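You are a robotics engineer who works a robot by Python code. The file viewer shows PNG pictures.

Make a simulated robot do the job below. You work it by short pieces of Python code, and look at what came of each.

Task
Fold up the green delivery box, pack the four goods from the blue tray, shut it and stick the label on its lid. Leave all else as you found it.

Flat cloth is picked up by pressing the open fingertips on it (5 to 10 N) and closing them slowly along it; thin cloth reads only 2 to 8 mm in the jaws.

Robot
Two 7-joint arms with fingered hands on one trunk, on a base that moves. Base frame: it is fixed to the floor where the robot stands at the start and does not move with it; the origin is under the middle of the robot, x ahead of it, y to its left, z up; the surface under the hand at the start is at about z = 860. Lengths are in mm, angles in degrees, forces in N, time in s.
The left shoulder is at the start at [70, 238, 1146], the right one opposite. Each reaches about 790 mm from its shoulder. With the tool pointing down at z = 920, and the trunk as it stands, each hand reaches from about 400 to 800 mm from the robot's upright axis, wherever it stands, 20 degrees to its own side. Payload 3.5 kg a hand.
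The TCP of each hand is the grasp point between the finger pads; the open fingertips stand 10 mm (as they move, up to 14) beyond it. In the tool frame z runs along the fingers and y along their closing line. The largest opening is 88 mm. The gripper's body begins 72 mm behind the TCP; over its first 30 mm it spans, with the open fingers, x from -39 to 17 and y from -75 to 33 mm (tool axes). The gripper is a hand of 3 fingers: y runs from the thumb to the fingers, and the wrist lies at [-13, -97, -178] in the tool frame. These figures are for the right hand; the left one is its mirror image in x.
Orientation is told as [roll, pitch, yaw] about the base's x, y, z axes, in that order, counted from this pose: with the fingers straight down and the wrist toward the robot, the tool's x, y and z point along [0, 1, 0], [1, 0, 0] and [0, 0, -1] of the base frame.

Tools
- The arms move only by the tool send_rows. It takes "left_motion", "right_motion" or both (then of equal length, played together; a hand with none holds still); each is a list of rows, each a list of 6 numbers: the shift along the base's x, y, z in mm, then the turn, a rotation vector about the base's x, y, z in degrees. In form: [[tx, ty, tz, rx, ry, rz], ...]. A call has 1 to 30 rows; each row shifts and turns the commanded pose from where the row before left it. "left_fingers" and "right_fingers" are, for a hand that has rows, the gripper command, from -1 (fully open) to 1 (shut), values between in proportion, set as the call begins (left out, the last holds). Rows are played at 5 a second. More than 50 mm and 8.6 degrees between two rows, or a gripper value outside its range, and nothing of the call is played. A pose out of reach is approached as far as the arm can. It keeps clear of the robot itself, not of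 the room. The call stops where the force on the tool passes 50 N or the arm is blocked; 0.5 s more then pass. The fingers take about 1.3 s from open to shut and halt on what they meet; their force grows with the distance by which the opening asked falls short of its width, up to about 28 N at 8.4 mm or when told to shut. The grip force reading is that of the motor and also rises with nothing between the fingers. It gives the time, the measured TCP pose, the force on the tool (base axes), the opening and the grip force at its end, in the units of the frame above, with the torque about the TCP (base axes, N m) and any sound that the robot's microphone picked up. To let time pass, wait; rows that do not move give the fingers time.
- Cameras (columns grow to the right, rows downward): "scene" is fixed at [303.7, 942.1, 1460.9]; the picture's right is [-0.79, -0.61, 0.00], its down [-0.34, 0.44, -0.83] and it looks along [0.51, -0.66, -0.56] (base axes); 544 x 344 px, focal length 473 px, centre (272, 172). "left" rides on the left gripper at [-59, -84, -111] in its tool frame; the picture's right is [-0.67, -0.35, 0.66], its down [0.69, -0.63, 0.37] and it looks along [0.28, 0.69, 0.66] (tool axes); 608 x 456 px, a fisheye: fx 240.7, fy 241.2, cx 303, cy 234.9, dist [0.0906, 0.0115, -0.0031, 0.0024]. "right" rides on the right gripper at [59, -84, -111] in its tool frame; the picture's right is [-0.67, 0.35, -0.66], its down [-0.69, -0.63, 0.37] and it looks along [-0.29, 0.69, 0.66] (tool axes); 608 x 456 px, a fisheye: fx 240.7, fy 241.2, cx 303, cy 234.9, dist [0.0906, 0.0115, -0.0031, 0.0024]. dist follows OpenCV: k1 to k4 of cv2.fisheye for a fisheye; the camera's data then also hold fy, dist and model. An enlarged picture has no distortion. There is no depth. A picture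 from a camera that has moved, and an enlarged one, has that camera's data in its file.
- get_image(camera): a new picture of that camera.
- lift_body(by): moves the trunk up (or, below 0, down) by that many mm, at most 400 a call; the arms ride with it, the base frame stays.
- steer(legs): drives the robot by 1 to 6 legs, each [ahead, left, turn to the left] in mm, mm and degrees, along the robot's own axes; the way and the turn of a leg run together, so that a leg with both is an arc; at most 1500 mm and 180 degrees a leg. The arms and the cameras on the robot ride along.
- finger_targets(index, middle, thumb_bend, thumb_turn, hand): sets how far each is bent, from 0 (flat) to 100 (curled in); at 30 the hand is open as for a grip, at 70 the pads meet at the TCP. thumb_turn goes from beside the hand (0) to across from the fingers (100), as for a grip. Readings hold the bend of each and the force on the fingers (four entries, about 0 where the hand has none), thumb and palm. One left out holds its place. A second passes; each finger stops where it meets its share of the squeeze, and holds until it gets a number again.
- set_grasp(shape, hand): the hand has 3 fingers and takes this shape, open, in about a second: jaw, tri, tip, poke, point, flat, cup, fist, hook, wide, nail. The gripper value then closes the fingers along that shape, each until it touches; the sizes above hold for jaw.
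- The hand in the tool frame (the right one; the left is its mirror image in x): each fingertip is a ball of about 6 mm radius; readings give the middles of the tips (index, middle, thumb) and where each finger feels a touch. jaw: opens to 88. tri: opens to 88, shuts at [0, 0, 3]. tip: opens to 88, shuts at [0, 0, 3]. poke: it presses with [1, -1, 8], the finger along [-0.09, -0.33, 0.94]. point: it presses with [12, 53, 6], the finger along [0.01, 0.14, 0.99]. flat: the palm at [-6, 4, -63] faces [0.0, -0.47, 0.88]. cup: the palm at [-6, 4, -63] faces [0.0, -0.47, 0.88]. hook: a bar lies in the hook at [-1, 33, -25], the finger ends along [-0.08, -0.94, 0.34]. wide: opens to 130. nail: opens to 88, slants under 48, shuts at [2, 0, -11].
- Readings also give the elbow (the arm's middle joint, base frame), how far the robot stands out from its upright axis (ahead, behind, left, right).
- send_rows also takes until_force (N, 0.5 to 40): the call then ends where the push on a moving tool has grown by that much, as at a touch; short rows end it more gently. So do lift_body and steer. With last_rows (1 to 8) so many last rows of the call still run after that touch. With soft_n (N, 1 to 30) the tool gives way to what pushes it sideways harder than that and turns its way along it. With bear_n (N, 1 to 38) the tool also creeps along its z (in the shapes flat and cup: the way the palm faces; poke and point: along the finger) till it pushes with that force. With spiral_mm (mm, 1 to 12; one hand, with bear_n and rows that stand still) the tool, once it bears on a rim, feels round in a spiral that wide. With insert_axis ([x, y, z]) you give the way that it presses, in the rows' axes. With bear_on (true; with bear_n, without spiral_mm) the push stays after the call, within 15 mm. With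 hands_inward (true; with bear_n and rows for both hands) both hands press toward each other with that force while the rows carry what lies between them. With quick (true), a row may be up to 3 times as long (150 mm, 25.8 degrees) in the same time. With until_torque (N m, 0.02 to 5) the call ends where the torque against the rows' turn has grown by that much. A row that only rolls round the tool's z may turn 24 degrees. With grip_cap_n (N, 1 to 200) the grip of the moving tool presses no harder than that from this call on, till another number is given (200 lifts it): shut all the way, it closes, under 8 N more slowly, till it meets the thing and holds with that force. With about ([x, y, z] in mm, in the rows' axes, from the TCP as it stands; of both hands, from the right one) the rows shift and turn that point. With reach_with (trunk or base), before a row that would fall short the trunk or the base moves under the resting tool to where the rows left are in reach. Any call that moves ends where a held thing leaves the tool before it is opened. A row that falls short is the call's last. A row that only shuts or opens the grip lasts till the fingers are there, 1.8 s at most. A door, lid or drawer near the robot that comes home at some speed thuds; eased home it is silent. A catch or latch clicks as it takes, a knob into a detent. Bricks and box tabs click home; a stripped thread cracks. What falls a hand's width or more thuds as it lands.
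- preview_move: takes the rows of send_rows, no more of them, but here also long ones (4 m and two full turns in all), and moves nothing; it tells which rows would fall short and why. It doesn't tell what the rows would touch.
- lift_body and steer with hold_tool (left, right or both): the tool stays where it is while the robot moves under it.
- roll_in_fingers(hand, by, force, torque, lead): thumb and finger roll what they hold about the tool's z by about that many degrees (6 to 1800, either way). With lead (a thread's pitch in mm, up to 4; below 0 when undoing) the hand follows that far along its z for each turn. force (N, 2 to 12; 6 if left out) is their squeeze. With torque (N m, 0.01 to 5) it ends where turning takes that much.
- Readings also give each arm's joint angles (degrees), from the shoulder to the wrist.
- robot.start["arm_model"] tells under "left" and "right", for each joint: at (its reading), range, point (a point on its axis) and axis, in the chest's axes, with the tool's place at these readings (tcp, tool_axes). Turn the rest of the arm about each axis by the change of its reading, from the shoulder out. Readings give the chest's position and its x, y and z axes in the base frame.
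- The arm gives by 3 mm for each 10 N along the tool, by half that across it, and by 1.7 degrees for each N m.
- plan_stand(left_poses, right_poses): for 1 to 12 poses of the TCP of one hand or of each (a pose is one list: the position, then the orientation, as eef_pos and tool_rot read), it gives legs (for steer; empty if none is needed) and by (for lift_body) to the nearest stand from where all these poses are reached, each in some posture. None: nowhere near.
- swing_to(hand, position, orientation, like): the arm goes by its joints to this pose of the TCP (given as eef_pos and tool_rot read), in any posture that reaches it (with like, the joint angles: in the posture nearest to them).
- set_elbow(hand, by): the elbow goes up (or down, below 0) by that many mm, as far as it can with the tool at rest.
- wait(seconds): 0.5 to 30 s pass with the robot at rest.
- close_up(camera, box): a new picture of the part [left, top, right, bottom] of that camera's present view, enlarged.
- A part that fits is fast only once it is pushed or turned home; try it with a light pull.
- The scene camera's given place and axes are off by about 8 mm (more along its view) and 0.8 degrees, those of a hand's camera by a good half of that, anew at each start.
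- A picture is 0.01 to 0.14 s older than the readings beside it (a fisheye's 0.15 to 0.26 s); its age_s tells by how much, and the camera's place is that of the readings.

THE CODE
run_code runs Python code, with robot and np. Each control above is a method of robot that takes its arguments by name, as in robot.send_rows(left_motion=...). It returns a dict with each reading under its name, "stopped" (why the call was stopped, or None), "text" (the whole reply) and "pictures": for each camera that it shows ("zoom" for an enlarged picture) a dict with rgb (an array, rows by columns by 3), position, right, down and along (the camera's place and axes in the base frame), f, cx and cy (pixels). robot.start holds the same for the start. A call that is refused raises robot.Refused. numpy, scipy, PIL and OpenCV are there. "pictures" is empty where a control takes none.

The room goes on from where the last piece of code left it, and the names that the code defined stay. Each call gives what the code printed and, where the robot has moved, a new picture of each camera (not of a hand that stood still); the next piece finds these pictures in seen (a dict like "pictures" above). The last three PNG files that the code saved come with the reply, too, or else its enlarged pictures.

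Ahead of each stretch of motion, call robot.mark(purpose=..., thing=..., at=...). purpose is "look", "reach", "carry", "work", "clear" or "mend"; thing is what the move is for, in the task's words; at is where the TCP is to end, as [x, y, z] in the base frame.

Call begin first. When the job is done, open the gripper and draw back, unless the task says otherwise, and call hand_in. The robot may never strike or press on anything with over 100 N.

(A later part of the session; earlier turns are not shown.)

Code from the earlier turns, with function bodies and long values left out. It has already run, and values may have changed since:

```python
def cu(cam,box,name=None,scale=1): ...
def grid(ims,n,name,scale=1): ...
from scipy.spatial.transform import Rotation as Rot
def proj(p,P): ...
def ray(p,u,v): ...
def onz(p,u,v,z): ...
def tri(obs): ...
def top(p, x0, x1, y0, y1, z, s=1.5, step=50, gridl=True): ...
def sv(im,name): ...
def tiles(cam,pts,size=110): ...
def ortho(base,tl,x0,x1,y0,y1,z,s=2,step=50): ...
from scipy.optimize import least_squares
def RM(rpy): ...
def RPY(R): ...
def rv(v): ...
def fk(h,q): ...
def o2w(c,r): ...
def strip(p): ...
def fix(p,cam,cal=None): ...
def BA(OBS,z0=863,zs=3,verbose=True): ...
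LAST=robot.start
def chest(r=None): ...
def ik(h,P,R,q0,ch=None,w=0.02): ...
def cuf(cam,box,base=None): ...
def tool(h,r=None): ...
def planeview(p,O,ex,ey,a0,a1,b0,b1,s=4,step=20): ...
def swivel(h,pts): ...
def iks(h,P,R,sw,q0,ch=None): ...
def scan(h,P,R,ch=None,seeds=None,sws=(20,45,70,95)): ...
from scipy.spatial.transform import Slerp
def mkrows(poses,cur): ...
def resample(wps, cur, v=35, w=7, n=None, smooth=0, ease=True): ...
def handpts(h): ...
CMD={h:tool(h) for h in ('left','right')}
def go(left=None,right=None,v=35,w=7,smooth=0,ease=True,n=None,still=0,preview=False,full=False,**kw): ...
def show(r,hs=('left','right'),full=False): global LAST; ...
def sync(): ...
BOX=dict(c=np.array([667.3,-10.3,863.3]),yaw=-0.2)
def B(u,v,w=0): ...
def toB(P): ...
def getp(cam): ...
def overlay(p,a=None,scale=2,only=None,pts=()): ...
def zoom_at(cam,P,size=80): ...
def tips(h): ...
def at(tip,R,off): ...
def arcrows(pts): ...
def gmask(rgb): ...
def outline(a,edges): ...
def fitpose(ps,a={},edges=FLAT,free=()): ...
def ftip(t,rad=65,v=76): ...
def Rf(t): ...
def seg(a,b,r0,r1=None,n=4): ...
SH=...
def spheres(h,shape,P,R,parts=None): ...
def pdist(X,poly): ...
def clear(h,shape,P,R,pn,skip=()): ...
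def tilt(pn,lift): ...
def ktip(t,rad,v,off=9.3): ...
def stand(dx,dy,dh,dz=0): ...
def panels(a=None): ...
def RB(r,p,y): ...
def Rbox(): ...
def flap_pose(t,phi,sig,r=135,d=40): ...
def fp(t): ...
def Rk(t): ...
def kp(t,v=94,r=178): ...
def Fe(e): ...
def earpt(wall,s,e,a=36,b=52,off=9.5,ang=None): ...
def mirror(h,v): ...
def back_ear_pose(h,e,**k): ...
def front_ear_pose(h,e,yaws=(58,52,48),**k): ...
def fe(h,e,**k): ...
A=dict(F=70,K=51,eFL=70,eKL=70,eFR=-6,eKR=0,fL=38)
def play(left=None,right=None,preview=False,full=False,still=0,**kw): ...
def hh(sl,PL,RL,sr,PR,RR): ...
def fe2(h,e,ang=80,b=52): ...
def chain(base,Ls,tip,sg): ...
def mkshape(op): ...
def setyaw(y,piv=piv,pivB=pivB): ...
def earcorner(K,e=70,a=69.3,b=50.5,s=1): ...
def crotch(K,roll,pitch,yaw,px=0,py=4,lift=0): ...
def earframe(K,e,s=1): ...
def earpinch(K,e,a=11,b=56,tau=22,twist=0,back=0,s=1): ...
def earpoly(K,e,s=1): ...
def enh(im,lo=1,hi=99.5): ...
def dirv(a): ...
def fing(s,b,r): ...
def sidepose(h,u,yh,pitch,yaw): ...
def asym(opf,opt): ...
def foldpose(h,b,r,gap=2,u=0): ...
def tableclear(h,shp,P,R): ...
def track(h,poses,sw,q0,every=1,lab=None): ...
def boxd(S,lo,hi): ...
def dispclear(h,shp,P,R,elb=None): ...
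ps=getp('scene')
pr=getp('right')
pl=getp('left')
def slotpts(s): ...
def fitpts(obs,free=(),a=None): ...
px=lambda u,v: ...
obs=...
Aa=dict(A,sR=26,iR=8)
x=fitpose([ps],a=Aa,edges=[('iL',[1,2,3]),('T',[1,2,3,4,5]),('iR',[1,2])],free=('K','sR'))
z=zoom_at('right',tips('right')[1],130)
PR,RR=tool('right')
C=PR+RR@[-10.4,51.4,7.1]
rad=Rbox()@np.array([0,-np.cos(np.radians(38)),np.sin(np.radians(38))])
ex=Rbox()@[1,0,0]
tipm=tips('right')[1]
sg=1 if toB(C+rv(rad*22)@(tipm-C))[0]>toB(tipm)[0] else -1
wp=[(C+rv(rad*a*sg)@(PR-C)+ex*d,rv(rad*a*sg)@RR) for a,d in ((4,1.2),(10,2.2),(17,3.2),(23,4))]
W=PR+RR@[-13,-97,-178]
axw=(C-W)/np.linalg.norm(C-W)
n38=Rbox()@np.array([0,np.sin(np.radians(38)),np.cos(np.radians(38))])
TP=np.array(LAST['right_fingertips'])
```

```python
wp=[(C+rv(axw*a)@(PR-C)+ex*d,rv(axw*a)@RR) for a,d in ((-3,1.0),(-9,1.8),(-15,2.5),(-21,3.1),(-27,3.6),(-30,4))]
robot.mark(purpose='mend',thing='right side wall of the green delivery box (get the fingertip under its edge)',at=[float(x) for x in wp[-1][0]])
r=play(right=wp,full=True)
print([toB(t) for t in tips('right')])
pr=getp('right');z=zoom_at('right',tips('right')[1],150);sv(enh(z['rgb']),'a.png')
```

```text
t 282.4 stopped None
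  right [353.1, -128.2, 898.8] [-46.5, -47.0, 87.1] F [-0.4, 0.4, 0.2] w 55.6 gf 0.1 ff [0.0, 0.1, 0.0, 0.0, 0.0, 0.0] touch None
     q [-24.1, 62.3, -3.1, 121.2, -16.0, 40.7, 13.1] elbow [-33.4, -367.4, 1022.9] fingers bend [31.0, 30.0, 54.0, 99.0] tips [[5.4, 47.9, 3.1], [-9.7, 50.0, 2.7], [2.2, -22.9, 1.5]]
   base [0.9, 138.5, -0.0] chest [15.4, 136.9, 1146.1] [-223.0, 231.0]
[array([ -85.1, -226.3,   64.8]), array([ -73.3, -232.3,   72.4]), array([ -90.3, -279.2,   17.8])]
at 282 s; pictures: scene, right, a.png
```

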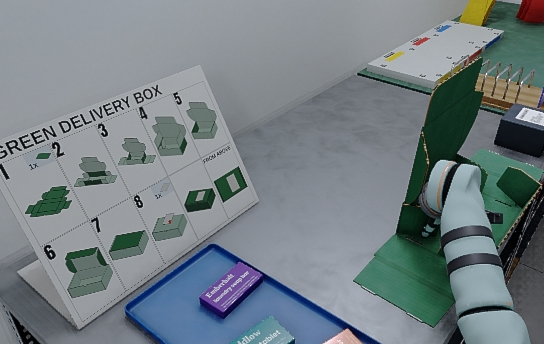

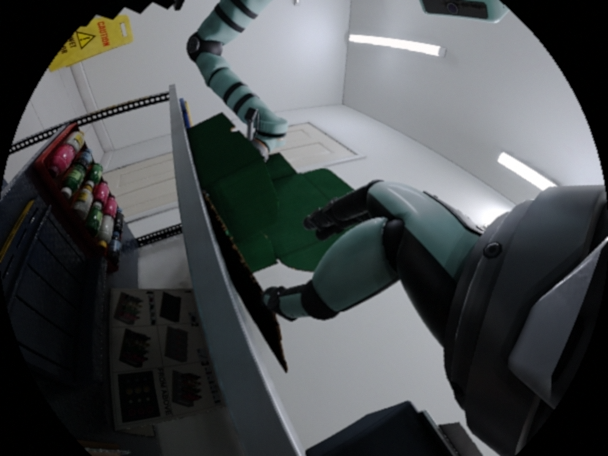

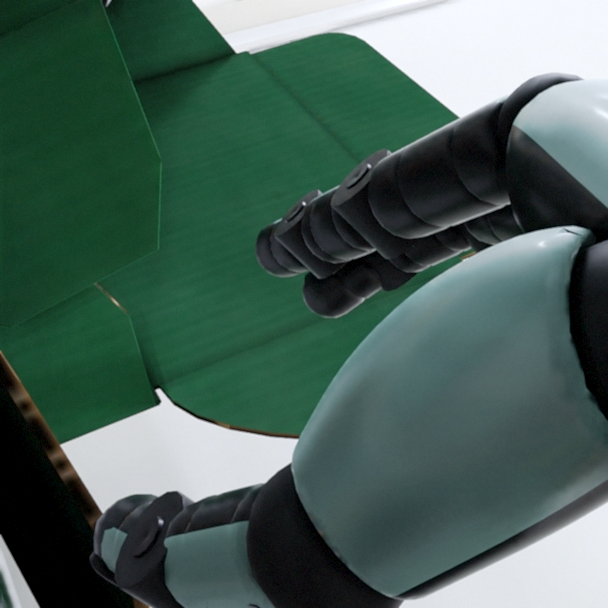

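```python
ps=getp('scene');pl=getp('left');show(LAST,('left',))
Aa=dict(A,sR=8,iR=2)
x=fitpose([ps],a=Aa,edges=[('iL',[1,2,3]),('T',[1,2,3,4,5]),('iR',[1,2])],free=('K','sR'))
z=zoom_at('right',B(-75,-230,15),220)
for s in (6,9,12):
    print(s,proj(z,panels(dict(Aa,sR=s))['iR'][3]))
z2=dict(z,rgb=enh(z['rgb']))
sv(overlay(z2,dict(Aa,sR=x[4]),2,only=('sR','iR','base'),pts=[[366,-150,860],[366,-100,860],[366,-200,860]]),'a.png')
sv(overlay(pl,dict(Aa,sR=x[4]),2,only=('sR','iR','base','eKR','eFR')),'l.png')
```

```text
t 282.4 stopped None
  left [495.4, 218.5, 873.2] [2.4, -2.7, -58.1] F [1.8, 0.6, 16.5] w 0.0 gf 27.6 ff [19.6, 11.3, 0.0, 0.1, 33.5, 0.0] touch [[-4.5, 0.7, 1.9], [10.3, 1.0, 1.7], [0.0, -2.5, 2.8]]
pose [454.82, 130.86, -3.15, 91.95, 4.67] inliers 98 of 104
6 [406.5 407.3]
9 [433.  392.2]
12 [457.4 376.7]
at 282 s; pictures: a.png, l.png
```

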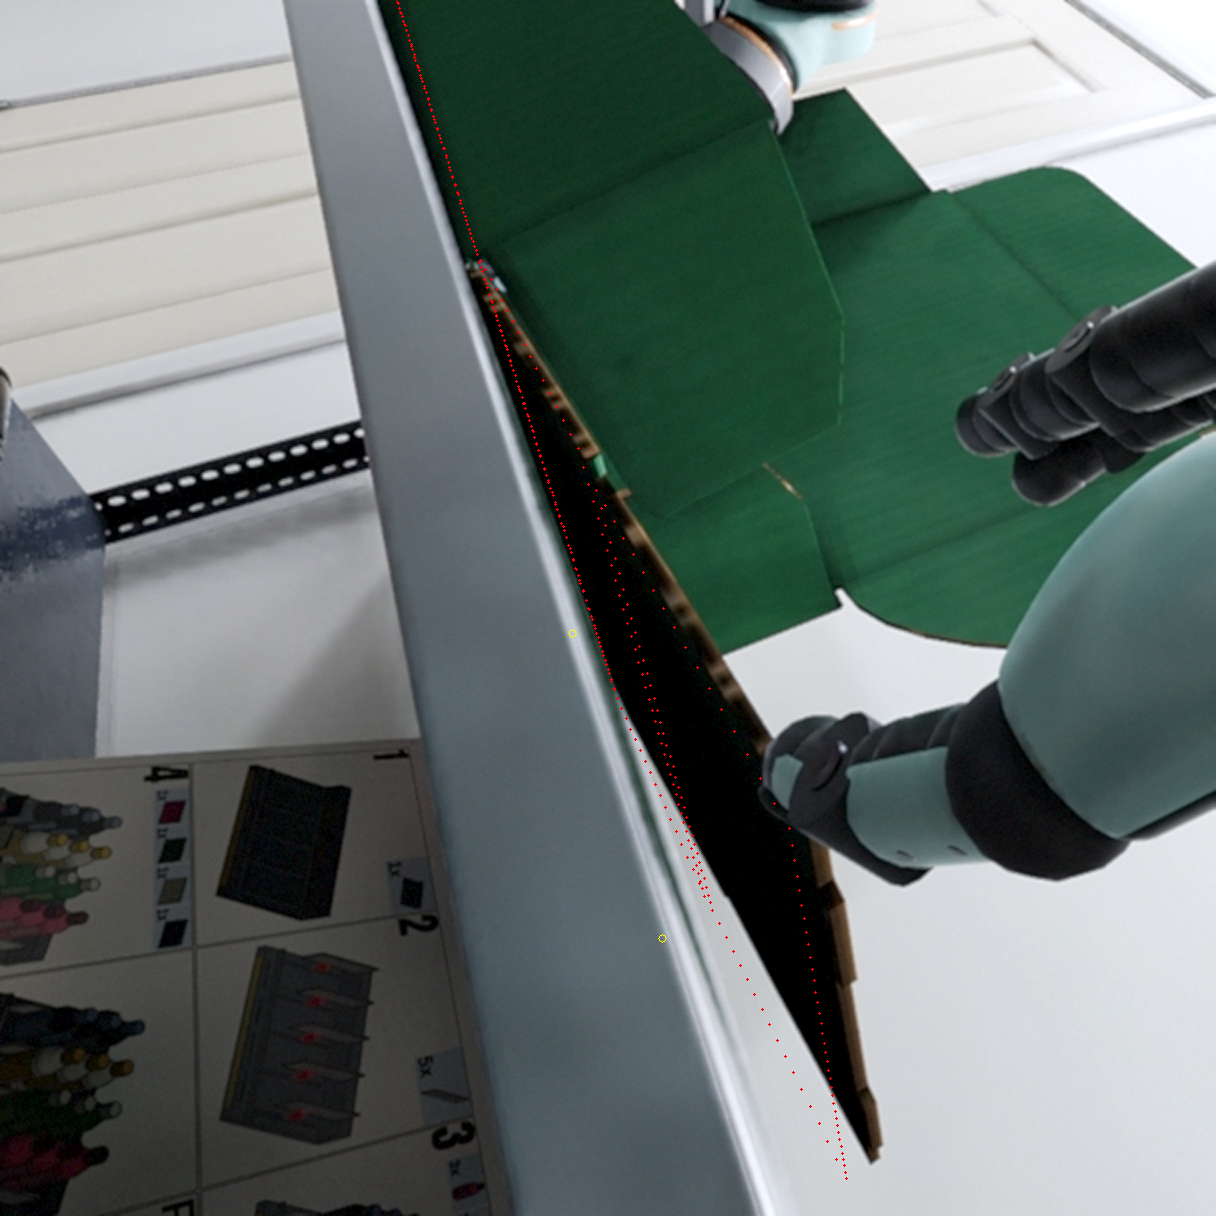

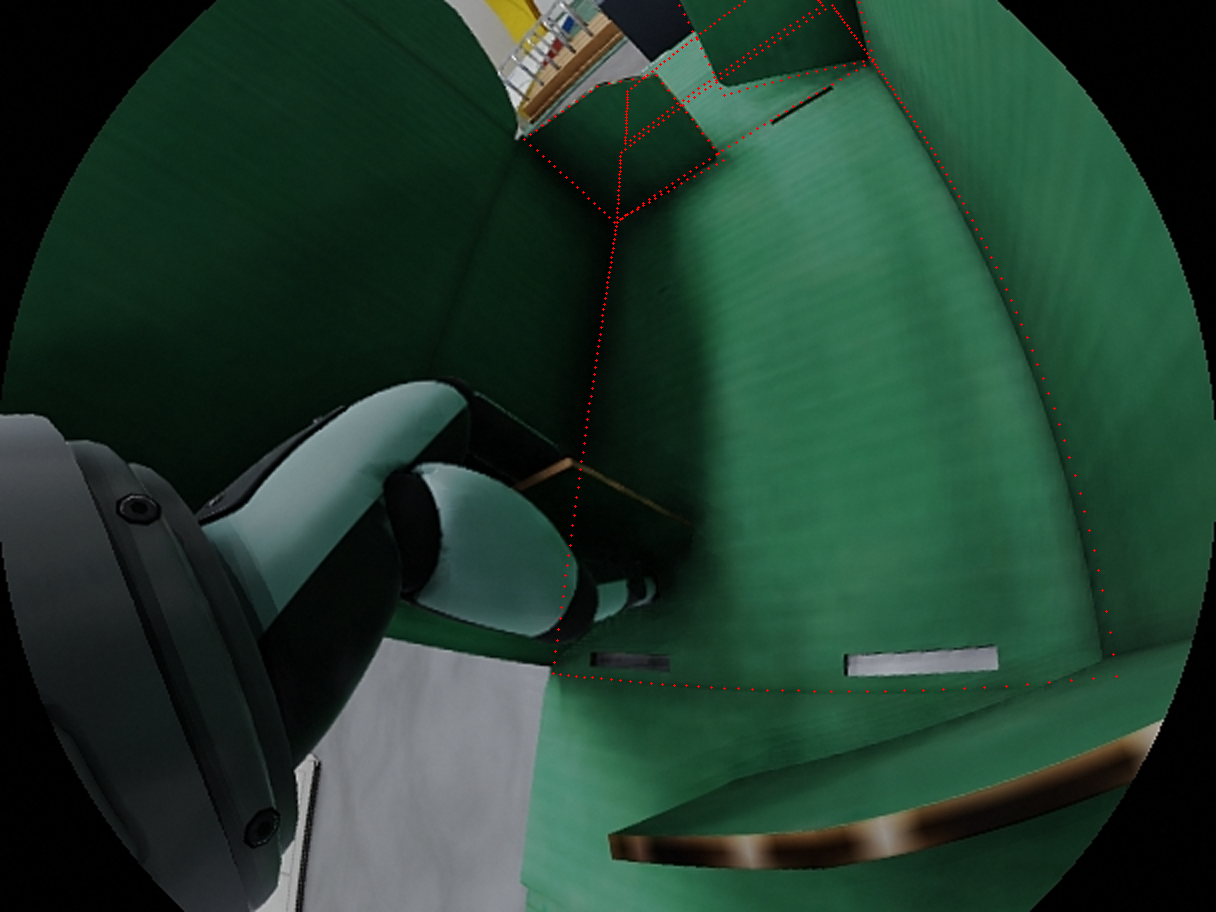

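```python
BOX['c'][:2]=[455.3,130.9];BOX['yaw']=-3.25
A.update(sR=6.2,iR=1.5)
THo=np.array([2.2,-22.9,1.5])
def thpose(h,u,yh,pitch,yaw,off=None):
    sg=1 if h=='left' else -1
    return at(B(u,sg*yh[0],yh[1]),RB(0,pitch,-sg*yaw),THo if off is None else off)
SH['asym']=asym(86,34)
CMD['right']=tool('right');PR,RR=CMD['right']
R1=Slerp([0,1],Rot.from_matrix([RR,RB(0,-27,52)]))(.35).as_matrix()
wp=[at(B(-92,-302,28),R1,THo),thpose('right',-40,(306,20),-27,52),thpose('right',-12,(298,6),-27,52),thpose('right',-10,(271,4.3),-27,54)]
tp=resample(wp,CMD['right'],v=20,w=7.5,smooth=1)
for P,R in tp:
    c=clear('right','asym',P,R,panels(A));print(toB(P+R@THo),tableclear('right','asym',P,R),dispclear('right','asym',P,R),{k:v for k,v in c.items() if v[0]!='table' and v[1]<25})
LF=[(s,b,r_,p,y) for s,b,r_,p,y in ((10,3,65,-27,54),(18,8,64,-27,56),(28,10,62,-26,58),(40,10,60,-25,61),(51,10,58,-24,64),(61,10,57,-24,66))]
lp=[thpose('right',-10,fing(s,b,r_),p,y) for s,b,r_,p,y in LF]
for (s,b,*_),(P,R) in zip(LF,lp):
    c=clear('right','asym',P,R,panels(dict(A,sR=s,iR=b)));print(s,toB(P+R@THo),dispclear('right','asym',P,R),{k:v for k,v in c.items() if v[0]!='table' and v[1]<25})
play(right=tp+resample(lp,tp[-1],v=16),preview=True)
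```

```text
[ -90.6 -286.    20.7] 22 (68, 37) {'th': ('iR', 10)}
[ -90.1 -294.7   24.3] 24 (65, 33) {'th': ('iR', 16)}
[ -84.2 -301.1   25.8] 24 (55, 25) {'th': ('iR', 19)}
[ -72.7 -303.6   24.6] 21 (41, 14) {'th': ('iR', 20)}
[ -59.1 -304.7   22.5] 18 (25, 8) {}
[ -45.1 -304.7   19.9] 16 (13, 8) {'mid': ('iR', 22)}
[ -29.5 -302.5   14.4] 10 (5, 5) {'idx': ('iR', 17), 'mid': ('iR', 14)}
[ -16.7 -294.9    8.2] 4 (-2, 2) {'idx': ('iR', 12), 'mid': ('iR', 9)}
[ -11.1 -282.6    5.1] 1 (-3, 7) {'idx': ('iR', 11), 'mid': ('iR', 8)}
[ -10.  -271.     4.3] 0 (2, 11) {'idx': ('iR', 12), 'mid': ('iR', 9), 'th': ('iR', -2)}
10 [ -10.  -269.7   20.2] (16, 25) {'idx': ('iR', 21), 'mid': ('iR', 17), 'th': ('iR', -2)}
18 [ -10.  -262.6   45.8] (42, 51) {'th': ('iR', -1)}
28 [ -10.  -249.5   70.2] (71, 80) {'th': ('iR', 1)}
40 [ -10.  -230.5   93.4] (101, 111) {'th': ('iR', 3)}
51 [ -10.  -209.4  110.5] (128, 138) {'th': ('iR', 2)}
61 [ -10.  -188.3  122.9] (150, 157) {'th': ('iR', 2)}
21 rows: every row is in reach
right fingertips at the last pose, as now bent (base frame): [[464.0, 4.0, 1013.0], [478.0, 0.0, 1013.0], [437.0, -55.0, 985.0]]
at 282 s; pictures: scene
```

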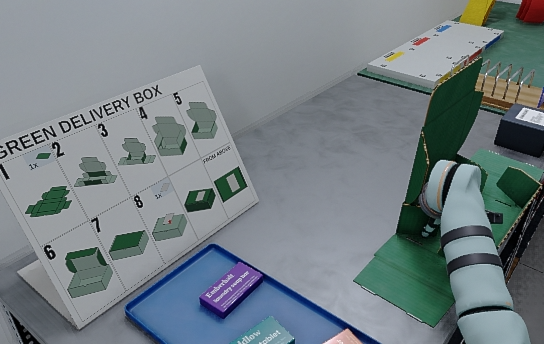

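```python
U=-48
R1=Slerp([0,1],Rot.from_matrix([RR,RB(0,-24,50)]))(.55).as_matrix()
wp=[at(B(-92,-300,30),R1,THo),thpose('right',-66,(304,20),-24,50),thpose('right',U-3,(298,7),-24,50),thpose('right',U,(273,4.6),-24,52)]
tp=resample(wp,CMD['right'],v=16,w=7.5,smooth=1)
for P,R in tp:
    c=clear('right','asym',P,R,panels(A));print(toB(P+R@THo),tableclear('right','asym',P,R),dispclear('right','asym',P,R),{k:v for k,v in c.items() if v[0]!='table' and v[1]<25})
LF=[(10,3,65,-26,54,U),(18,8,64,-27,56,U),(28,10,62,-26,58,U+2),(40,10,60,-25,61,U+6),(51,10,58,-24,64,U+12),(61,10,57,-24,66,U+18)]
lp=[thpose('right',u,fing(s,b,r_),p,y) for s,b,r_,p,y,u in LF]
print([dispclear('right','asym',*p) for p in lp])
play(right=tp,preview=True)
```

```text
[ -90.4 -283.    19.7] 21 (68, 38) {'th': ('iR', 8)}
[ -91.3 -288.6   22.9] 24 (66, 36) {'th': ('iR', 12)}
[ -91.4 -294.7   26.3] 27 (63, 34) {'th': ('iR', 17)}
[ -88.5 -299.3   27.6] 27 (57, 30) {'th': ('iR', 20)}
[ -81.1 -301.8   25.5] 22 (45, 22) {'th': ('iR', 19)}
[ -71.5 -302.6   21.5] 17 (31, 16) {'idx': ('iR', 24), 'mid': ('iR', 22)}
[ -61.3 -300.7   15.3] 11 (18, 11) {'idx': ('iR', 15), 'mid': ('iR', 12)}
[ -52.9 -293.6    8.6] 4 (8, 9) {'idx': ('iR', 9), 'mid': ('iR', 6)}
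[ -49.1 -282.6    5.5] 1 (6, 13) {'idx': ('iR', 8), 'mid': ('iR', 5)}
[ -48.  -273.     4.6] 0 (9, 17) {'idx': ('iR', 8), 'mid': ('iR', 5), 'th': ('iR', -1)}
[(20, 28), (44, 52), (72, 81), (102, 112), (129, 138), (151, 157)]
10 rows: every row is in reach
right fingertips at the last pose, as now bent (base frame): [[435.0, -87.0, 894.0], [447.0, -95.0, 895.0], [394.0, -138.0, 866.0]]
at 282 s; pictures: scene
```

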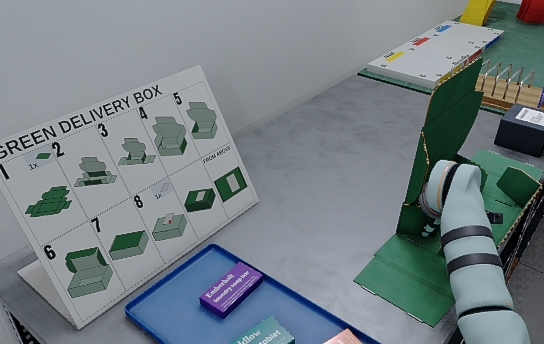

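```python
res=[]
for U in (-56,-48):
 for yaw in (30,38,45,52):
  for pitch in (-16,-22,-28,-34):
   for roll in (-10,0,10):
    R=RB(roll,pitch,yaw);a=at(B(U,-272,4.6),R,THo);b=at(B(U-6,-294,6),R,THo)
    c=clear('right','asym',*a,panels(A));d=min(dispclear('right','asym',*a)+dispclear('right','asym',*b))
    res.append((d,U,yaw,pitch,roll,c['th'][1],min(c['mid'][1],c['idx'][1]),tableclear('right','asym',*a)))
for r_ in sorted([r_ for r_ in res if r_[6]>=8],reverse=True)[:28]: print(r_)
S=spheres('right','asym',*tp[-2])['body'];print(boxd(S,[391,-343,860],[499,-226,930]).round(),boxd(S,[356,-326,926],[470,-247,932]).round())
```

```text
(32, -56, 30, -28, -10, -5, 9, 0)
(30, -56, 30, -34, -10, -5, 15, 1)
(28, -48, 30, -28, -10, -5, 9, 0)
(26, -48, 30, -34, -10, -5, 15, 1)
(24, -56, 38, -28, -10, -4, 10, 0)
(21, -48, 38, -28, -10, -4, 10, 0)
(21, -56, 38, -34, -10, -3, 16, 1)
(18, -56, 45, -28, -10, -4, 11, 0)
(16, -48, 38, -34, -10, -3, 16, 1)
(15, -48, 45, -28, -10, -4, 11, 0)
(13, -56, 52, -28, -10, -3, 12, 0)
(13, -56, 45, -34, -10, -2, 17, 1)
(12, -56, 30, -34, 0, -2, 13, 0)
(11, -48, 52, -28, -10, -3, 12, 0)
(9, -48, 45, -34, -10, -2, 17, 1)
(7, -48, 30, -34, 0, -2, 13, 0)
(7, -56, 38, -28, 0, -2, 8, 0)
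(6, -56, 52, -34, -10, -1, 18, 1)
(5, -48, 38, -28, 0, -2, 8, 0)
(3, -48, 52, -34, -10, -1, 18, 1)
(3, -56, 45, -28, 0, -2, 9, 0)
(3, -56, 38, -34, 0, -1, 14, 0)
(2, -48, 45, -28, 0, -2, 9, 0)
(1, -48, 52, -28, 0, -1, 10, 0)
(1, -56, 52, -28, 0, -1, 10, 0)
(-1, -48, 38, -34, 0, -1, 14, 0)
(-4, -56, 45, -34, 0, 0, 15, 0)
(-6, -48, 45, -34, 0, 0, 15, 0)
[ 62.  39.  18.   6.  94. 107.  75.] [45. 25. 13. 15. 76. 83. 63.]
at 282 s; pictures: none, as the robot has not moved
```

```python
for rpy_ in ((-10,-30,38),(-6,-30,38),(-8,-32,45),(0,-24,52)):
    R=RB(*rpy_);P,_=at(B(-55,-273,4.6),R,THo);S=spheres('right','asym',P,R)['th']
    print(rpy_,dispclear('right','asym',P,R),dispclear('right','asym',P+Rbox()@[-6,-20,2],R),[tuple(np.r_[toB(s[:3]),s[3]].round().astype(int).tolist()) for s in S[::-1][:9]])
```

```text
(-10, -30, 38) (40, 36) (38, 24) [(-53, -275, 3, 6), (-56, -277, 6, 6), (-59, -279, 8, 7), (-62, -280, 11, 7), (-65, -282, 16, 7), (-67, -284, 20, 8), (-70, -286, 25, 8), (-73, -288, 30, 9), (-75, -289, 35, 9)]
(-6, -30, 38) (33, 29) (32, 17) [(-53, -274, 3, 6), (-56, -277, 6, 6), (-59, -279, 8, 7), (-62, -281, 11, 7), (-64, -283, 15, 7), (-66, -285, 20, 8), (-69, -287, 25, 8), (-71, -289, 30, 9), (-74, -292, 35, 9)]
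(-8, -32, 45) (28, 23) (29, 12) [(-53, -274, 3, 6), (-56, -277, 6, 6), (-58, -279, 8, 7), (-61, -282, 10, 7), (-63, -284, 15, 7), (-66, -286, 20, 8), (-68, -289, 25, 8), (-71, -291, 29, 9), (-73, -293, 34, 9)]
(0, -24, 52) (12, 18) (10, 8) [(-53, -274, 3, 6), (-55, -277, 6, 6), (-56, -280, 9, 7), (-58, -282, 11, 7), (-59, -285, 16, 7), (-60, -288, 22, 8), (-61, -290, 27, 8), (-62, -293, 32, 9), (-63, -295, 37, 9)]
at 282 s; pictures: none, as the robot has not moved
```

```python
H0=thpose('right',-62,(266,5.6),-52,16)
S=spheres('right','asym',*H0)['th'];print([tuple(np.r_[toB(s[:3]),s[3]].round().astype(int).tolist()) for s in S[::-1][:9]])
R1=Slerp([0,1],Rot.from_matrix([RR,H0[1]]))(.5).as_matrix()
wp=[at(B(-100,-274,12),R1,THo),thpose('right',-90,(268,5.6),-52,16),H0]
tp=resample(wp,CMD['right'],v=14,w=7.5,smooth=1)
for P,R in tp:
    c=clear('right','asym',P,R,panels(A));print(toB(P+R@THo),tableclear('right','asym',P,R),dispclear('right','asym',P,R),{k:v for k,v in c.items() if v[0]!='table' and v[1]<25})
LF=[(10,3,60,-52,16,-62),(18,8,59,-52,18,-62),(28,10,58,-50,22,-61),(40,10,57,-46,28,-58),(52,10,56,-42,34,-54),(60,10,56,-40,38,-51),(72,10,56,-38,42,-48),(84,12,56,-36,45,-46)]
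lp=[thpose('right',u,fing(s,b,r_),p,y) for s,b,r_,p,y,u in LF]
for (s,b,*_),(P,R) in zip(LF,lp):
    c=clear('right','asym',P,R,panels(dict(A,sR=s,iR=b)));S=spheres('right','asym',P,R)['th']
    print(s,toB(P+R@THo),{k:v for k,v in c.items() if v[0]!='table' and v[1]<25},(pdist(S[::-1][:8,:3],panels(dict(A,sR=s,iR=b))['iR'])-S[::-1][:8,3]).round())
play(right=tp+resample(lp,tp[-1],v=18),preview=True)
_=track('right',tp+lp,70,LAST['right_joint angles'],3)
```

```text
[(-60, -268, 4, 6), (-64, -269, 5, 6), (-68, -271, 6, 7), (-72, -272, 7, 7), (-76, -274, 10, 7), (-81, -276, 14, 8), (-85, -279, 17, 8), (-89, -281, 20, 9), (-94, -283, 24, 9)]
[ -91.9 -278.4   16.6] 19 (74, 45) {'th': ('iR', 9)}
[ -94.8 -277.1   15. ] 19 (81, 52) {'th': ('iR', 12)}
[ -97.5 -275.6   13.3] 20 (88, 60) {}
[ -98.6 -274.    11.6] 20 (89, 67) {}
[ -97.2 -272.3    9.7] 18 (86, 71) {}
[ -94.3 -270.5    7.8] 15 (81, 74) {}
[ -89.8 -268.5    6.5] 10 (75, 75) {}
[ -80.8 -267.3    5.8] 3 (70, 70) {}
[ -70.2 -266.6    5.6] 2 (64, 62) {}
[ -62.  -266.     5.6] 2 (61, 56) {'th': ('iR', 0)}
10 [ -62.  -264.9   19.1] {'th': ('iR', -2)} [ 5.  4.  3.  2. -0.  0.  4.  8.]
18 [ -62.  -258.1   43.6] {'th': ('iR', 0)} [5. 5. 4. 4. 2. 2. 4. 8.]
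28 [ -61.  -246.3   67.7] {'th': ('iR', 2)} [5. 5. 5. 5. 3. 3. 5. 8.]
40 [ -58.  -228.6   91.1] {'mid': ('iR', 24), 'th': ('iR', 3)} [5. 5. 6. 6. 6. 5. 5. 8.]
52 [ -54.  -206.5  110.2] {'mid': ('iR', 23), 'th': ('iR', 3)} [ 4.  5.  7.  8.  8.  8.  9. 11.]
60 [ -51.  -190.1  120.8] {'mid': ('iR', 23), 'th': ('iR', 2)} [ 4.  5.  7.  9. 10. 11. 12. 15.]
72 [ -48.  -163.2  132.2] {'mid': ('iR', 23), 'th': ('iR', 2)} [ 3.  5.  8. 10. 12. 14. 16. 19.]
84 [ -46.  -132.4  137.8] {'mid': ('iR', 23), 'th': ('iR', 1)} [ 2.  5.  8. 11. 14. 17. 20. 24.]
23 rows: right hand would fall short: row 15, 16, 17, 18, 20, 21, 22 (row 15: joint 4 at its end (1 is at the shoulder); short by 10.0 mm and 2.0 degrees; another posture of the arm reaches the last pose; with reach_with the robot looks for a place from which the rows are in reach)
right fingertips at the last pose, as now bent (base frame): [[446.0, 43.0, 1041.0], [457.0, 34.0, 1042.0], [405.0, 2.0, 1000.0]]
0 [ 352.7 -128.3  897.9] [-44.1 -48.5  82.6] q [-23.  49.   8. 124. -57.  44.  60.] 0.0 elb [ -54. -328.  969.]
3 [ 352.2 -129.   893.6] [-24.8 -54.4  51. ] q [-28.  45.   5. 130. -55.  22.  78.] 0.0 elb [ -84. -312.  968.]
6 [ 365.4 -130.9  887.3] [ -2.4 -52.7  16.6] q [-28.  47.  -2. 135. -14.  -7.  61.] 0.0 elb [ -80. -316.  970.]
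9 [ 393.7 -131.   886.1] [ -0.  -52.   12.8] q [-21.  51.  -6. 133. -24. -14.  79.] 0.0 elb [ -45. -332.  968.]
12 [ 396.2 -109.6  947.7] [ -0.  -50.   18.8] q [-17.  57.   1. 141.  20. -22.  51.] 0.0 elb [ -19. -354.  988.]
15 [410.4 -48.3 997.8] [  0.  -40.   34.7] q [  6.  67.  -2. 142.  65. -41.  37.] 0.0 elb [  87. -378. 1021.]
17 [ 418.3   11.7 1013.5] [  0.  -36.   41.8] q [ 29.  67. -19. 140.  68. -50.  46.] 0.0 elb [ 168. -364. 1037.]
at 282 s; pictures: scene
```

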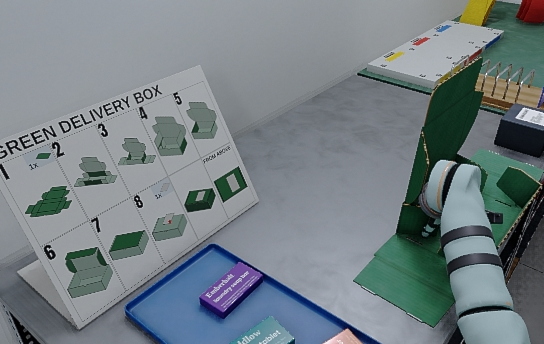

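```python
H0=thpose('right',-62,(261,5.4),-54,36)
S=spheres('right','asym',*H0)['th'];print([tuple(np.r_[toB(s[:3]),s[3]].round().astype(int).tolist()) for s in S[::-1][:9]])
R1=Slerp([0,1],Rot.from_matrix([RR,H0[1]]))(.5).as_matrix()
wp=[at(B(-99,-274,12),R1,THo),thpose('right',-88,(266,5.5),-54,36),H0]
tp=resample(wp,CMD['right'],v=14,w=7.5,smooth=1)
for P,R in tp:
    c=clear('right','asym',P,R,panels(A));print(toB(P+R@THo),tableclear('right','asym',P,R),dispclear('right','asym',P,R),{k:v for k,v in c.items() if v[0]!='table' and v[1]<25})
LF=[(10,3,56,-54,38,-62),(18,8,56,-53,42,-62),(28,10,56,-50,47,-60),(40,10,56,-45,52,-56),(52,10,56,-40,56,-51),(60,10,56,-36,58,-47),(72,10,56,-32,61,-43),(84,12,56,-30,63,-40)]
lp=[thpose('right',u,fing(s,b,r_),p,y) for s,b,r_,p,y,u in LF]
for (s,b,*_),(P,R) in zip(LF,lp):
    c=clear('right','asym',P,R,panels(dict(A,sR=s,iR=b)));S=spheres('right','asym',P,R)['th']
    print(s,toB(P+R@THo),dispclear('right','asym',P,R),{k:v for k,v in c.items() if v[0]!='table' and v[1]<25},(pdist(S[::-1][:8,:3],panels(dict(A,sR=s,iR=b))['iR'])-S[::-1][:8,3]).round())
play(right=tp+resample(lp,tp[-1],v=18),preview=True)
_=track('right',tp+lp,70,LAST['right_joint angles'],3)
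```

```text
[(-60, -262, 4, 6), (-63, -265, 5, 6), (-66, -268, 6, 7), (-69, -270, 7, 7), (-73, -274, 10, 7), (-76, -277, 13, 8), (-80, -281, 16, 8), (-83, -284, 19, 9), (-87, -288, 22, 9)]
[ -92.3 -278.    16.3] 19 (72, 43) {'th': ('iR', 9)}
[ -95.6 -276.1   14.1] 19 (75, 46) {}
[ -97.  -273.7   11.7] 19 (77, 49) {}
[ -94.6 -270.8    9.1] 15 (75, 48) {}
[ -89.3 -267.4    7. ] 9 (68, 45) {}
[ -80.4 -264.5    5.8] 3 (62, 39) {}
[ -70.  -262.5    5.4] 1 (53, 31) {}
[ -62.  -261.     5.4] 1 (45, 26) {'th': ('iR', -3)}
10 [ -62.  -261.    18.2] (42, 23) {'th': ('iR', -3)} [ 5.  4.  4.  3.  1. -1.  0.  5.]
18 [ -62.  -255.4   42.3] (43, 28) {'th': ('iR', 1)} [5. 5. 5. 5. 4. 2. 4. 7.]
28 [ -60.  -244.8   66.5] (53, 43) {'th': ('iR', 3)} [ 5.  5.  6.  7.  6.  6.  7. 10.]
40 [ -56.  -227.9   90.4] (77, 72) {'th': ('iR', 3)} [ 4.  5.  7.  8.  8.  9. 10. 13.]
52 [ -51.  -206.5  110.2] (105, 100) {'th': ('iR', 2)} [ 4.  6.  7.  9. 10. 11. 13. 16.]
60 [ -47.  -190.1  120.8] (127, 123) {'th': ('iR', 2)} [ 3.  5.  8. 10. 11. 13. 15. 18.]
72 [ -43.  -163.2  132.2] (150, 152) {'th': ('iR', 1)} [ 3.  5.  8. 11. 13. 15. 18. 21.]
84 [ -40.  -132.4  137.8] (170, 176) {'th': ('iR', 0)} [ 2.  5.  8. 12. 15. 18. 21. 25.]
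21 rows: every row is in reach
right fingertips at the last pose, as now bent (base frame): [[439.0, 58.0, 1034.0], [452.0, 52.0, 1035.0], [410.0, 3.0, 1000.0]]
0 [ 352.3 -127.9  897.6] [-42.9 -48.8  82.7] q [-22.  49.   8. 123. -57.  45.  60.] 0.0 elb [ -51. -329.  969.]
3 [ 356.7 -126.   890.9] [-15.1 -54.9  50.1] q [-24.  47.   6. 125. -56.  32.  81.] 0.0 elb [ -62. -322.  966.]
6 [ 384.4 -122.1  886.5] [ -0.  -54.   32.8] q [-19.  50.   1. 124. -56.  22.  96.] 0.0 elb [ -36. -332.  965.]
9 [ 392.4 -113.9  923.1] [  0.  -53.   38.8] q [-15.  55.   4. 126. -64.  27. 108.] 0.0 elb [ -11. -349.  978.]
12 [406.3 -59.8 987.3] [  0.  -40.   52.8] q [  7.  67.  -1. 129. -89.  43. 144.] 0.0 elb [  90. -378. 1022.]
15 [ 420.9   16.9 1011.4] [  0.  -30.   59.8] q [  38.   67.  -22.  128. -105.   54.  164.] 0.0 elb [ 199. -356. 1051.]
at 282 s; pictures: scene
```

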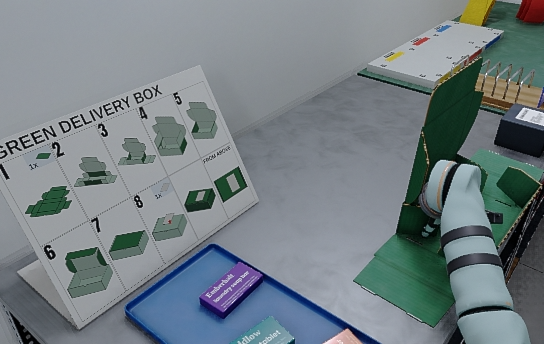

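```python
H0=thpose('right',-62,(262,4.9),-55,36)
wp=[at(B(-99,-274,12),R1,THo),thpose('right',-88,(267,5.2),-55,36),H0]
tp=resample(wp,CMD['right'],v=14,w=7.5,smooth=1)
robot.mark(purpose='mend',thing='right side wall of the green delivery box (thumb under its edge)',at=[float(x) for x in H0[0]])
r=play(right=tp,full=True);print([toB(t) for t in tips('right')])
z=zoom_at('right',tips('right')[2],150);sv(enh(z['rgb']),'a.png')
```

```text
t 284.3 stopped None
  right [394.1, -122.0, 888.5] [0.3, -54.9, 32.4] F [0.2, -0.4, -0.2] w 55.8 gf 0.1 ff [0.0, 0.1, 0.0, 0.0, 0.1, 0.0] touch None
     q [-19.6, 53.5, -6.3, 124.3, 4.1, 15.0, 31.6] elbow [-30.6, -341.8, 976.9] fingers bend [31.0, 30.0, 54.0, 99.0] tips [[5.4, 47.9, 3.1], [-9.7, 50.0, 2.7], [2.2, -22.9, 1.5]]
   base [0.9, 138.5, -0.0] chest [15.2, 137.1, 1146.2] [-223.0, 231.0]
[array([ -22.1, -233.2,   59.9]), array([ -11.4, -244. ,   59.9]), array([ -60.1, -261.6,    7.3])]
at 284 s; pictures: scene, right, a.png
```

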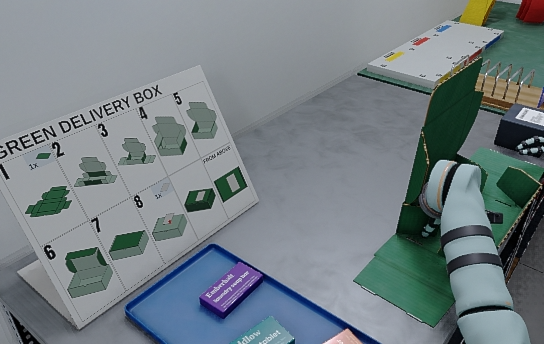

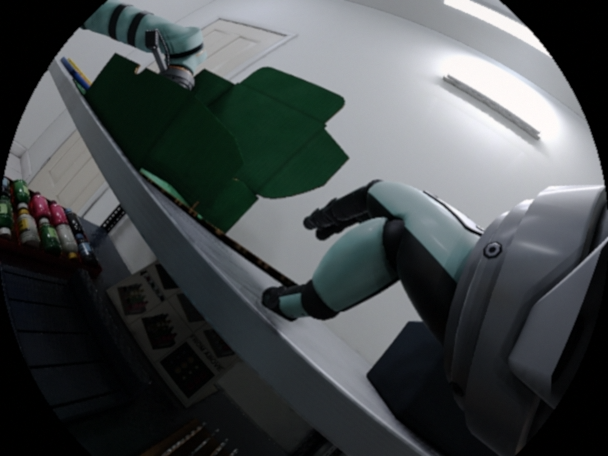

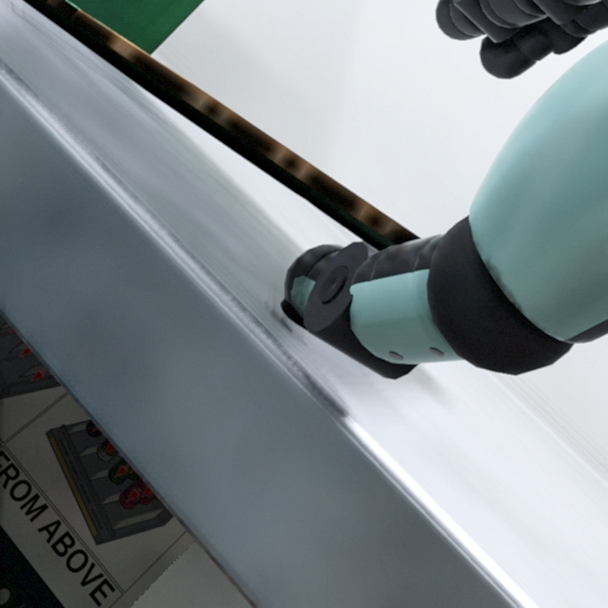

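```python
CMD['right']=tool('right')
LF=[(10,3,57,-55,37,-61),(18,8,56,-54,41,-61),(28,10,56,-52,46,-61),(40,10,56,-47,52,-58),(52,10,56,-42,57,-52)]
lp=[thpose('right',u,fing(s,b,r_),p,y) for s,b,r_,p,y,u in LF]
robot.mark(purpose='work',thing='right side wall of the green delivery box (raise it)',at=[float(x) for x in lp[-1][0]])
r=play(right=resample(lp,CMD['right'],v=14,w=5),full=True);show(r,('left',))
ps=getp('scene');pr=getp('right');pl=getp('left')
Aa=dict(A,sR=52,iR=10)
x=fitpose([ps],a=Aa,edges=[('iL',[1,2,3]),('T',[1,2,3,4,5]),('iR',[1,2])],free=('K','sR'));Aa['sR']=x[4]
print([toB(t) for t in tips('right')])
sv(overlay(pr,Aa,2),'r.png');sv(overlay(pl,Aa,2,only=('eKR','base','eFR','sR','iR')),'l.png')
```

```text
t 286.8 stopped None
  right [404.8, -60.1, 987.2] [-0.5, -41.7, 54.1] F [-0.8, -0.9, -1.2] w 53.3 gf 0.4 ff [0.0, 0.0, 0.0, 0.0, 1.0, 0.0] touch [None, None, [6.3, -15.2, 3.0]]
     q [6.4, 91.7, -18.0, 133.9, 17.1, 8.5, 53.6] elbow [96.2, -400.4, 1139.8] fingers bend [31.0, 30.0, 56.0, 98.0] tips [[5.4, 47.9, 3.1], [-9.7, 50.0, 2.7], [2.7, -20.5, 2.0]]
   base [0.8, 138.5, -0.0] chest [15.5, 136.7, 1146.1] [-223.0, 231.0]
t 286.8 stopped None
  left [494.2, 217.8, 873.6] [2.3, -2.7, -58.0] F [-1.0, 1.1, 14.8] w 0.0 gf 28.1 ff [19.9, 9.9, 0.1, 0.0, 35.5, 0.0] touch [[-4.9, 0.1, 1.6], [11.0, 1.2, 2.3], [1.9, -2.3, 3.0]]
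pose [455.5, 130.91, -3.0, 92.08, 52.66] inliers 100 of 103
[array([ -22.1, -157.3,  150.1]), array([  -8.2, -163.6,  149.6]), array([ -52.2, -204.5,  110.7])]
at 287 s; pictures: scene, right, r.png, l.png
```

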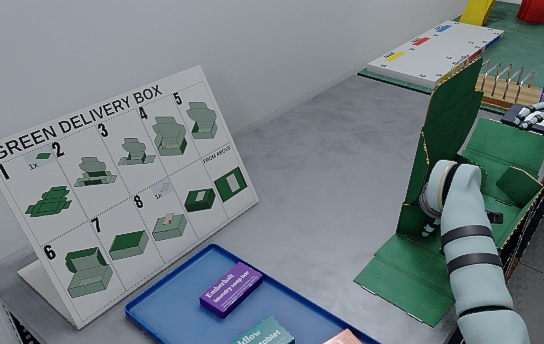

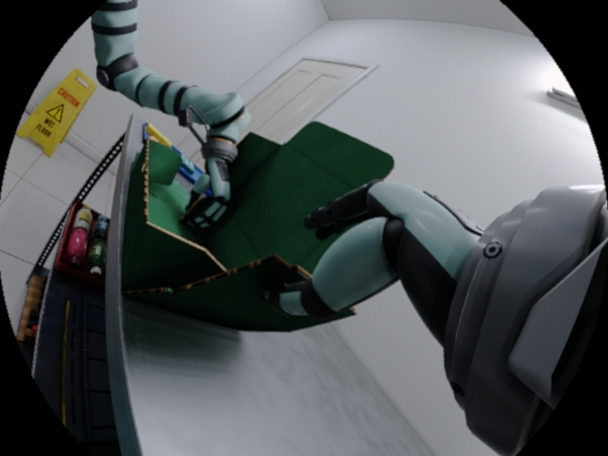

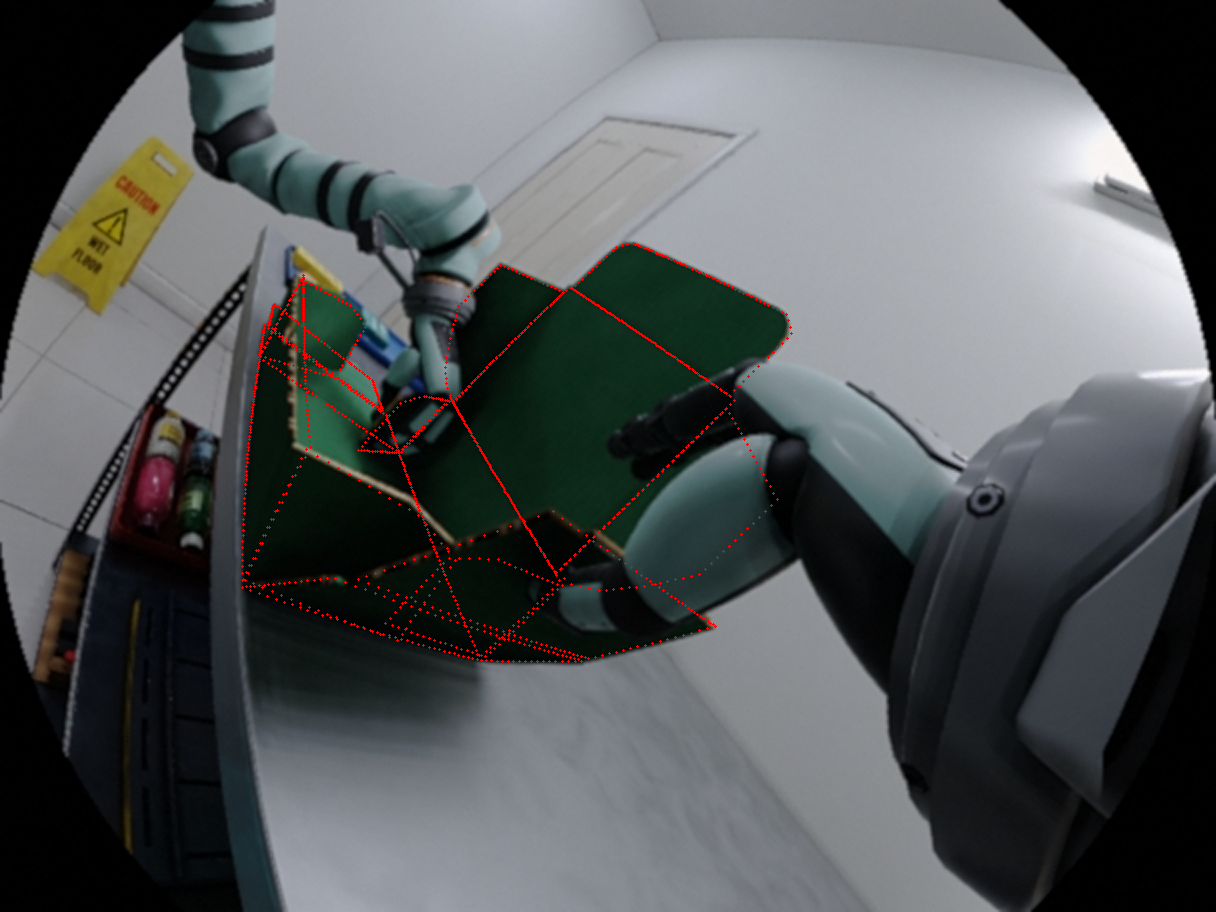

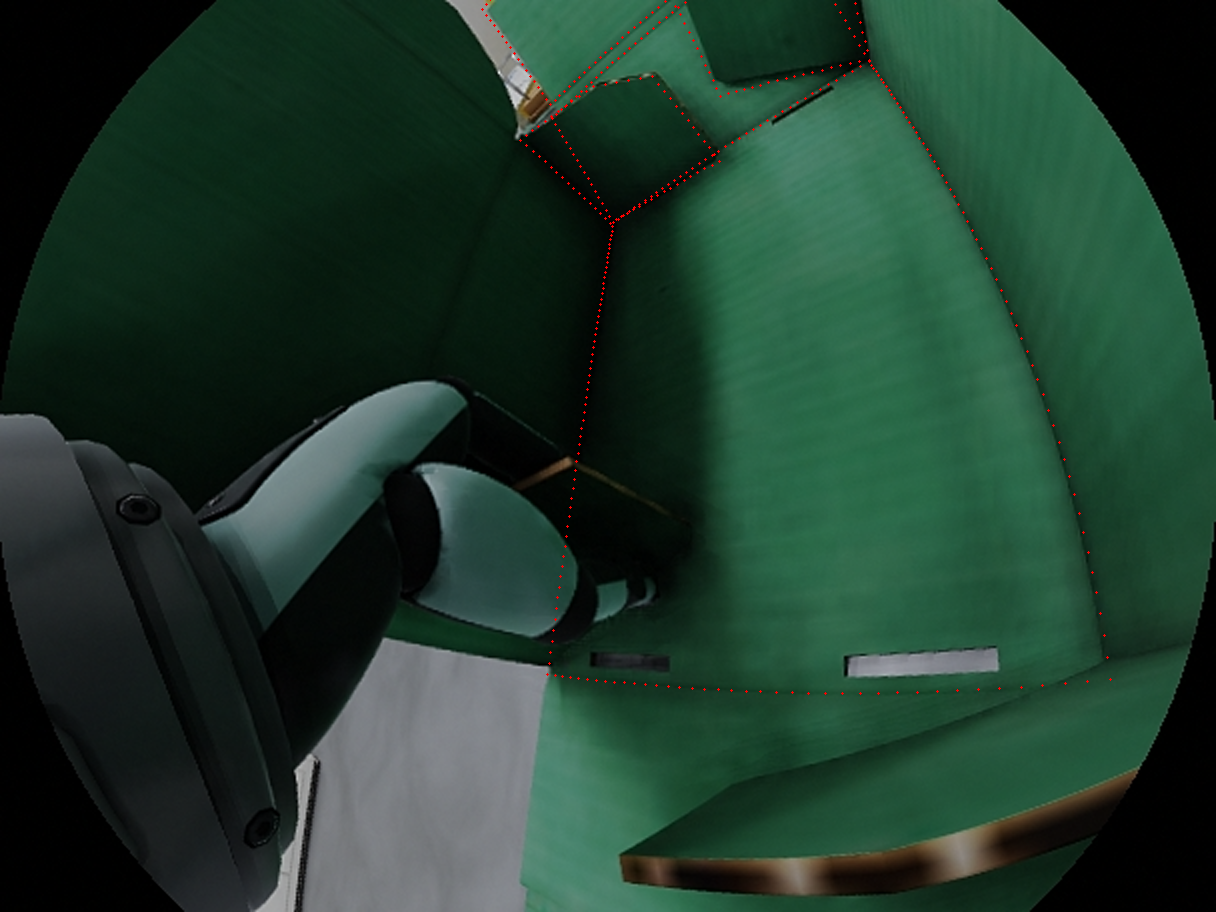

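```python
LF=[(60,10,56,-40,60,-48),(72,10,56,-38,65,-43),(85,12,56,-36,70,-38)]
lp=[thpose('right',u,fing(s,b,r_),p,y) for s,b,r_,p,y,u in LF]
robot.mark(purpose='work',thing='right side wall of the green delivery box (raise it)',at=[float(x) for x in lp[-1][0]])
r=play(right=resample(lp,CMD['right'],v=9,w=4,ease=False),until_force=3.5,full=True);show(r,('left',))
ps=getp('scene');pr=getp('right');pl=getp('left')
Aa=dict(A,sR=85,iR=12,F=74,eFR=85)
print([toB(t) for t in tips('right')])
sv(overlay(pr,Aa,2),'r.png');sv(overlay(pl,Aa,2,only=('eKR','base','eFR','sR','iR')),'l.png')
sv(enh(zoom_at('scene',B(0,-100,90),150)['rgb']),'a.png')
```

```text
t 288.9 stopped stopped in row 5 (right hand): the force on the tool changed by as much as was asked; the commanded pose now lies on the row's line, as far along as the tool got
  right [410.8, -34.2, 1002.8] [-0.6, -38.9, 59.4] F [-1.8, -3.0, -0.2] w 55.2 gf 1.8 ff [0.0, 0.0, 0.0, 0.1, 3.1, 0.0] touch [None, None, [5.4, -18.2, 3.8]]
     q [34.2, 95.6, -42.3, 134.1, 13.4, 8.5, 62.1] elbow [136.4, -394.6, 1169.8] fingers bend [31.0, 30.0, 54.0, 99.0] tips [[5.4, 47.9, 3.1], [-9.7, 50.0, 2.7], [1.9, -22.1, 2.1]]
   base [0.9, 138.5, -0.0] chest [15.5, 136.6, 1146.1] [-224.0, 231.0]
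t 288.9 stopped stopped in row 5 (right hand): the force on the tool changed by as much as was asked; the commanded pose now lies on the row's line, as far along as the tool got
  left [494.0, 217.6, 873.6] [2.3, -2.6, -58.0] F [-0.9, 3.1, 16.8] w 0.0 gf 27.6 ff [17.1, 11.6, 0.0, 0.0, 35.6, 0.0] touch [[-4.1, 1.1, 1.7], [11.4, 0.7, 2.7], [0.6, -3.3, 4.6]]
[array([ -20.3, -128.5,  163.6]), array([  -5.9, -133.5,  163.1]), array([ -46.7, -181.4,  126. ])]
at 289 s; pictures: scene, right, r.png, l.png, a.png
```

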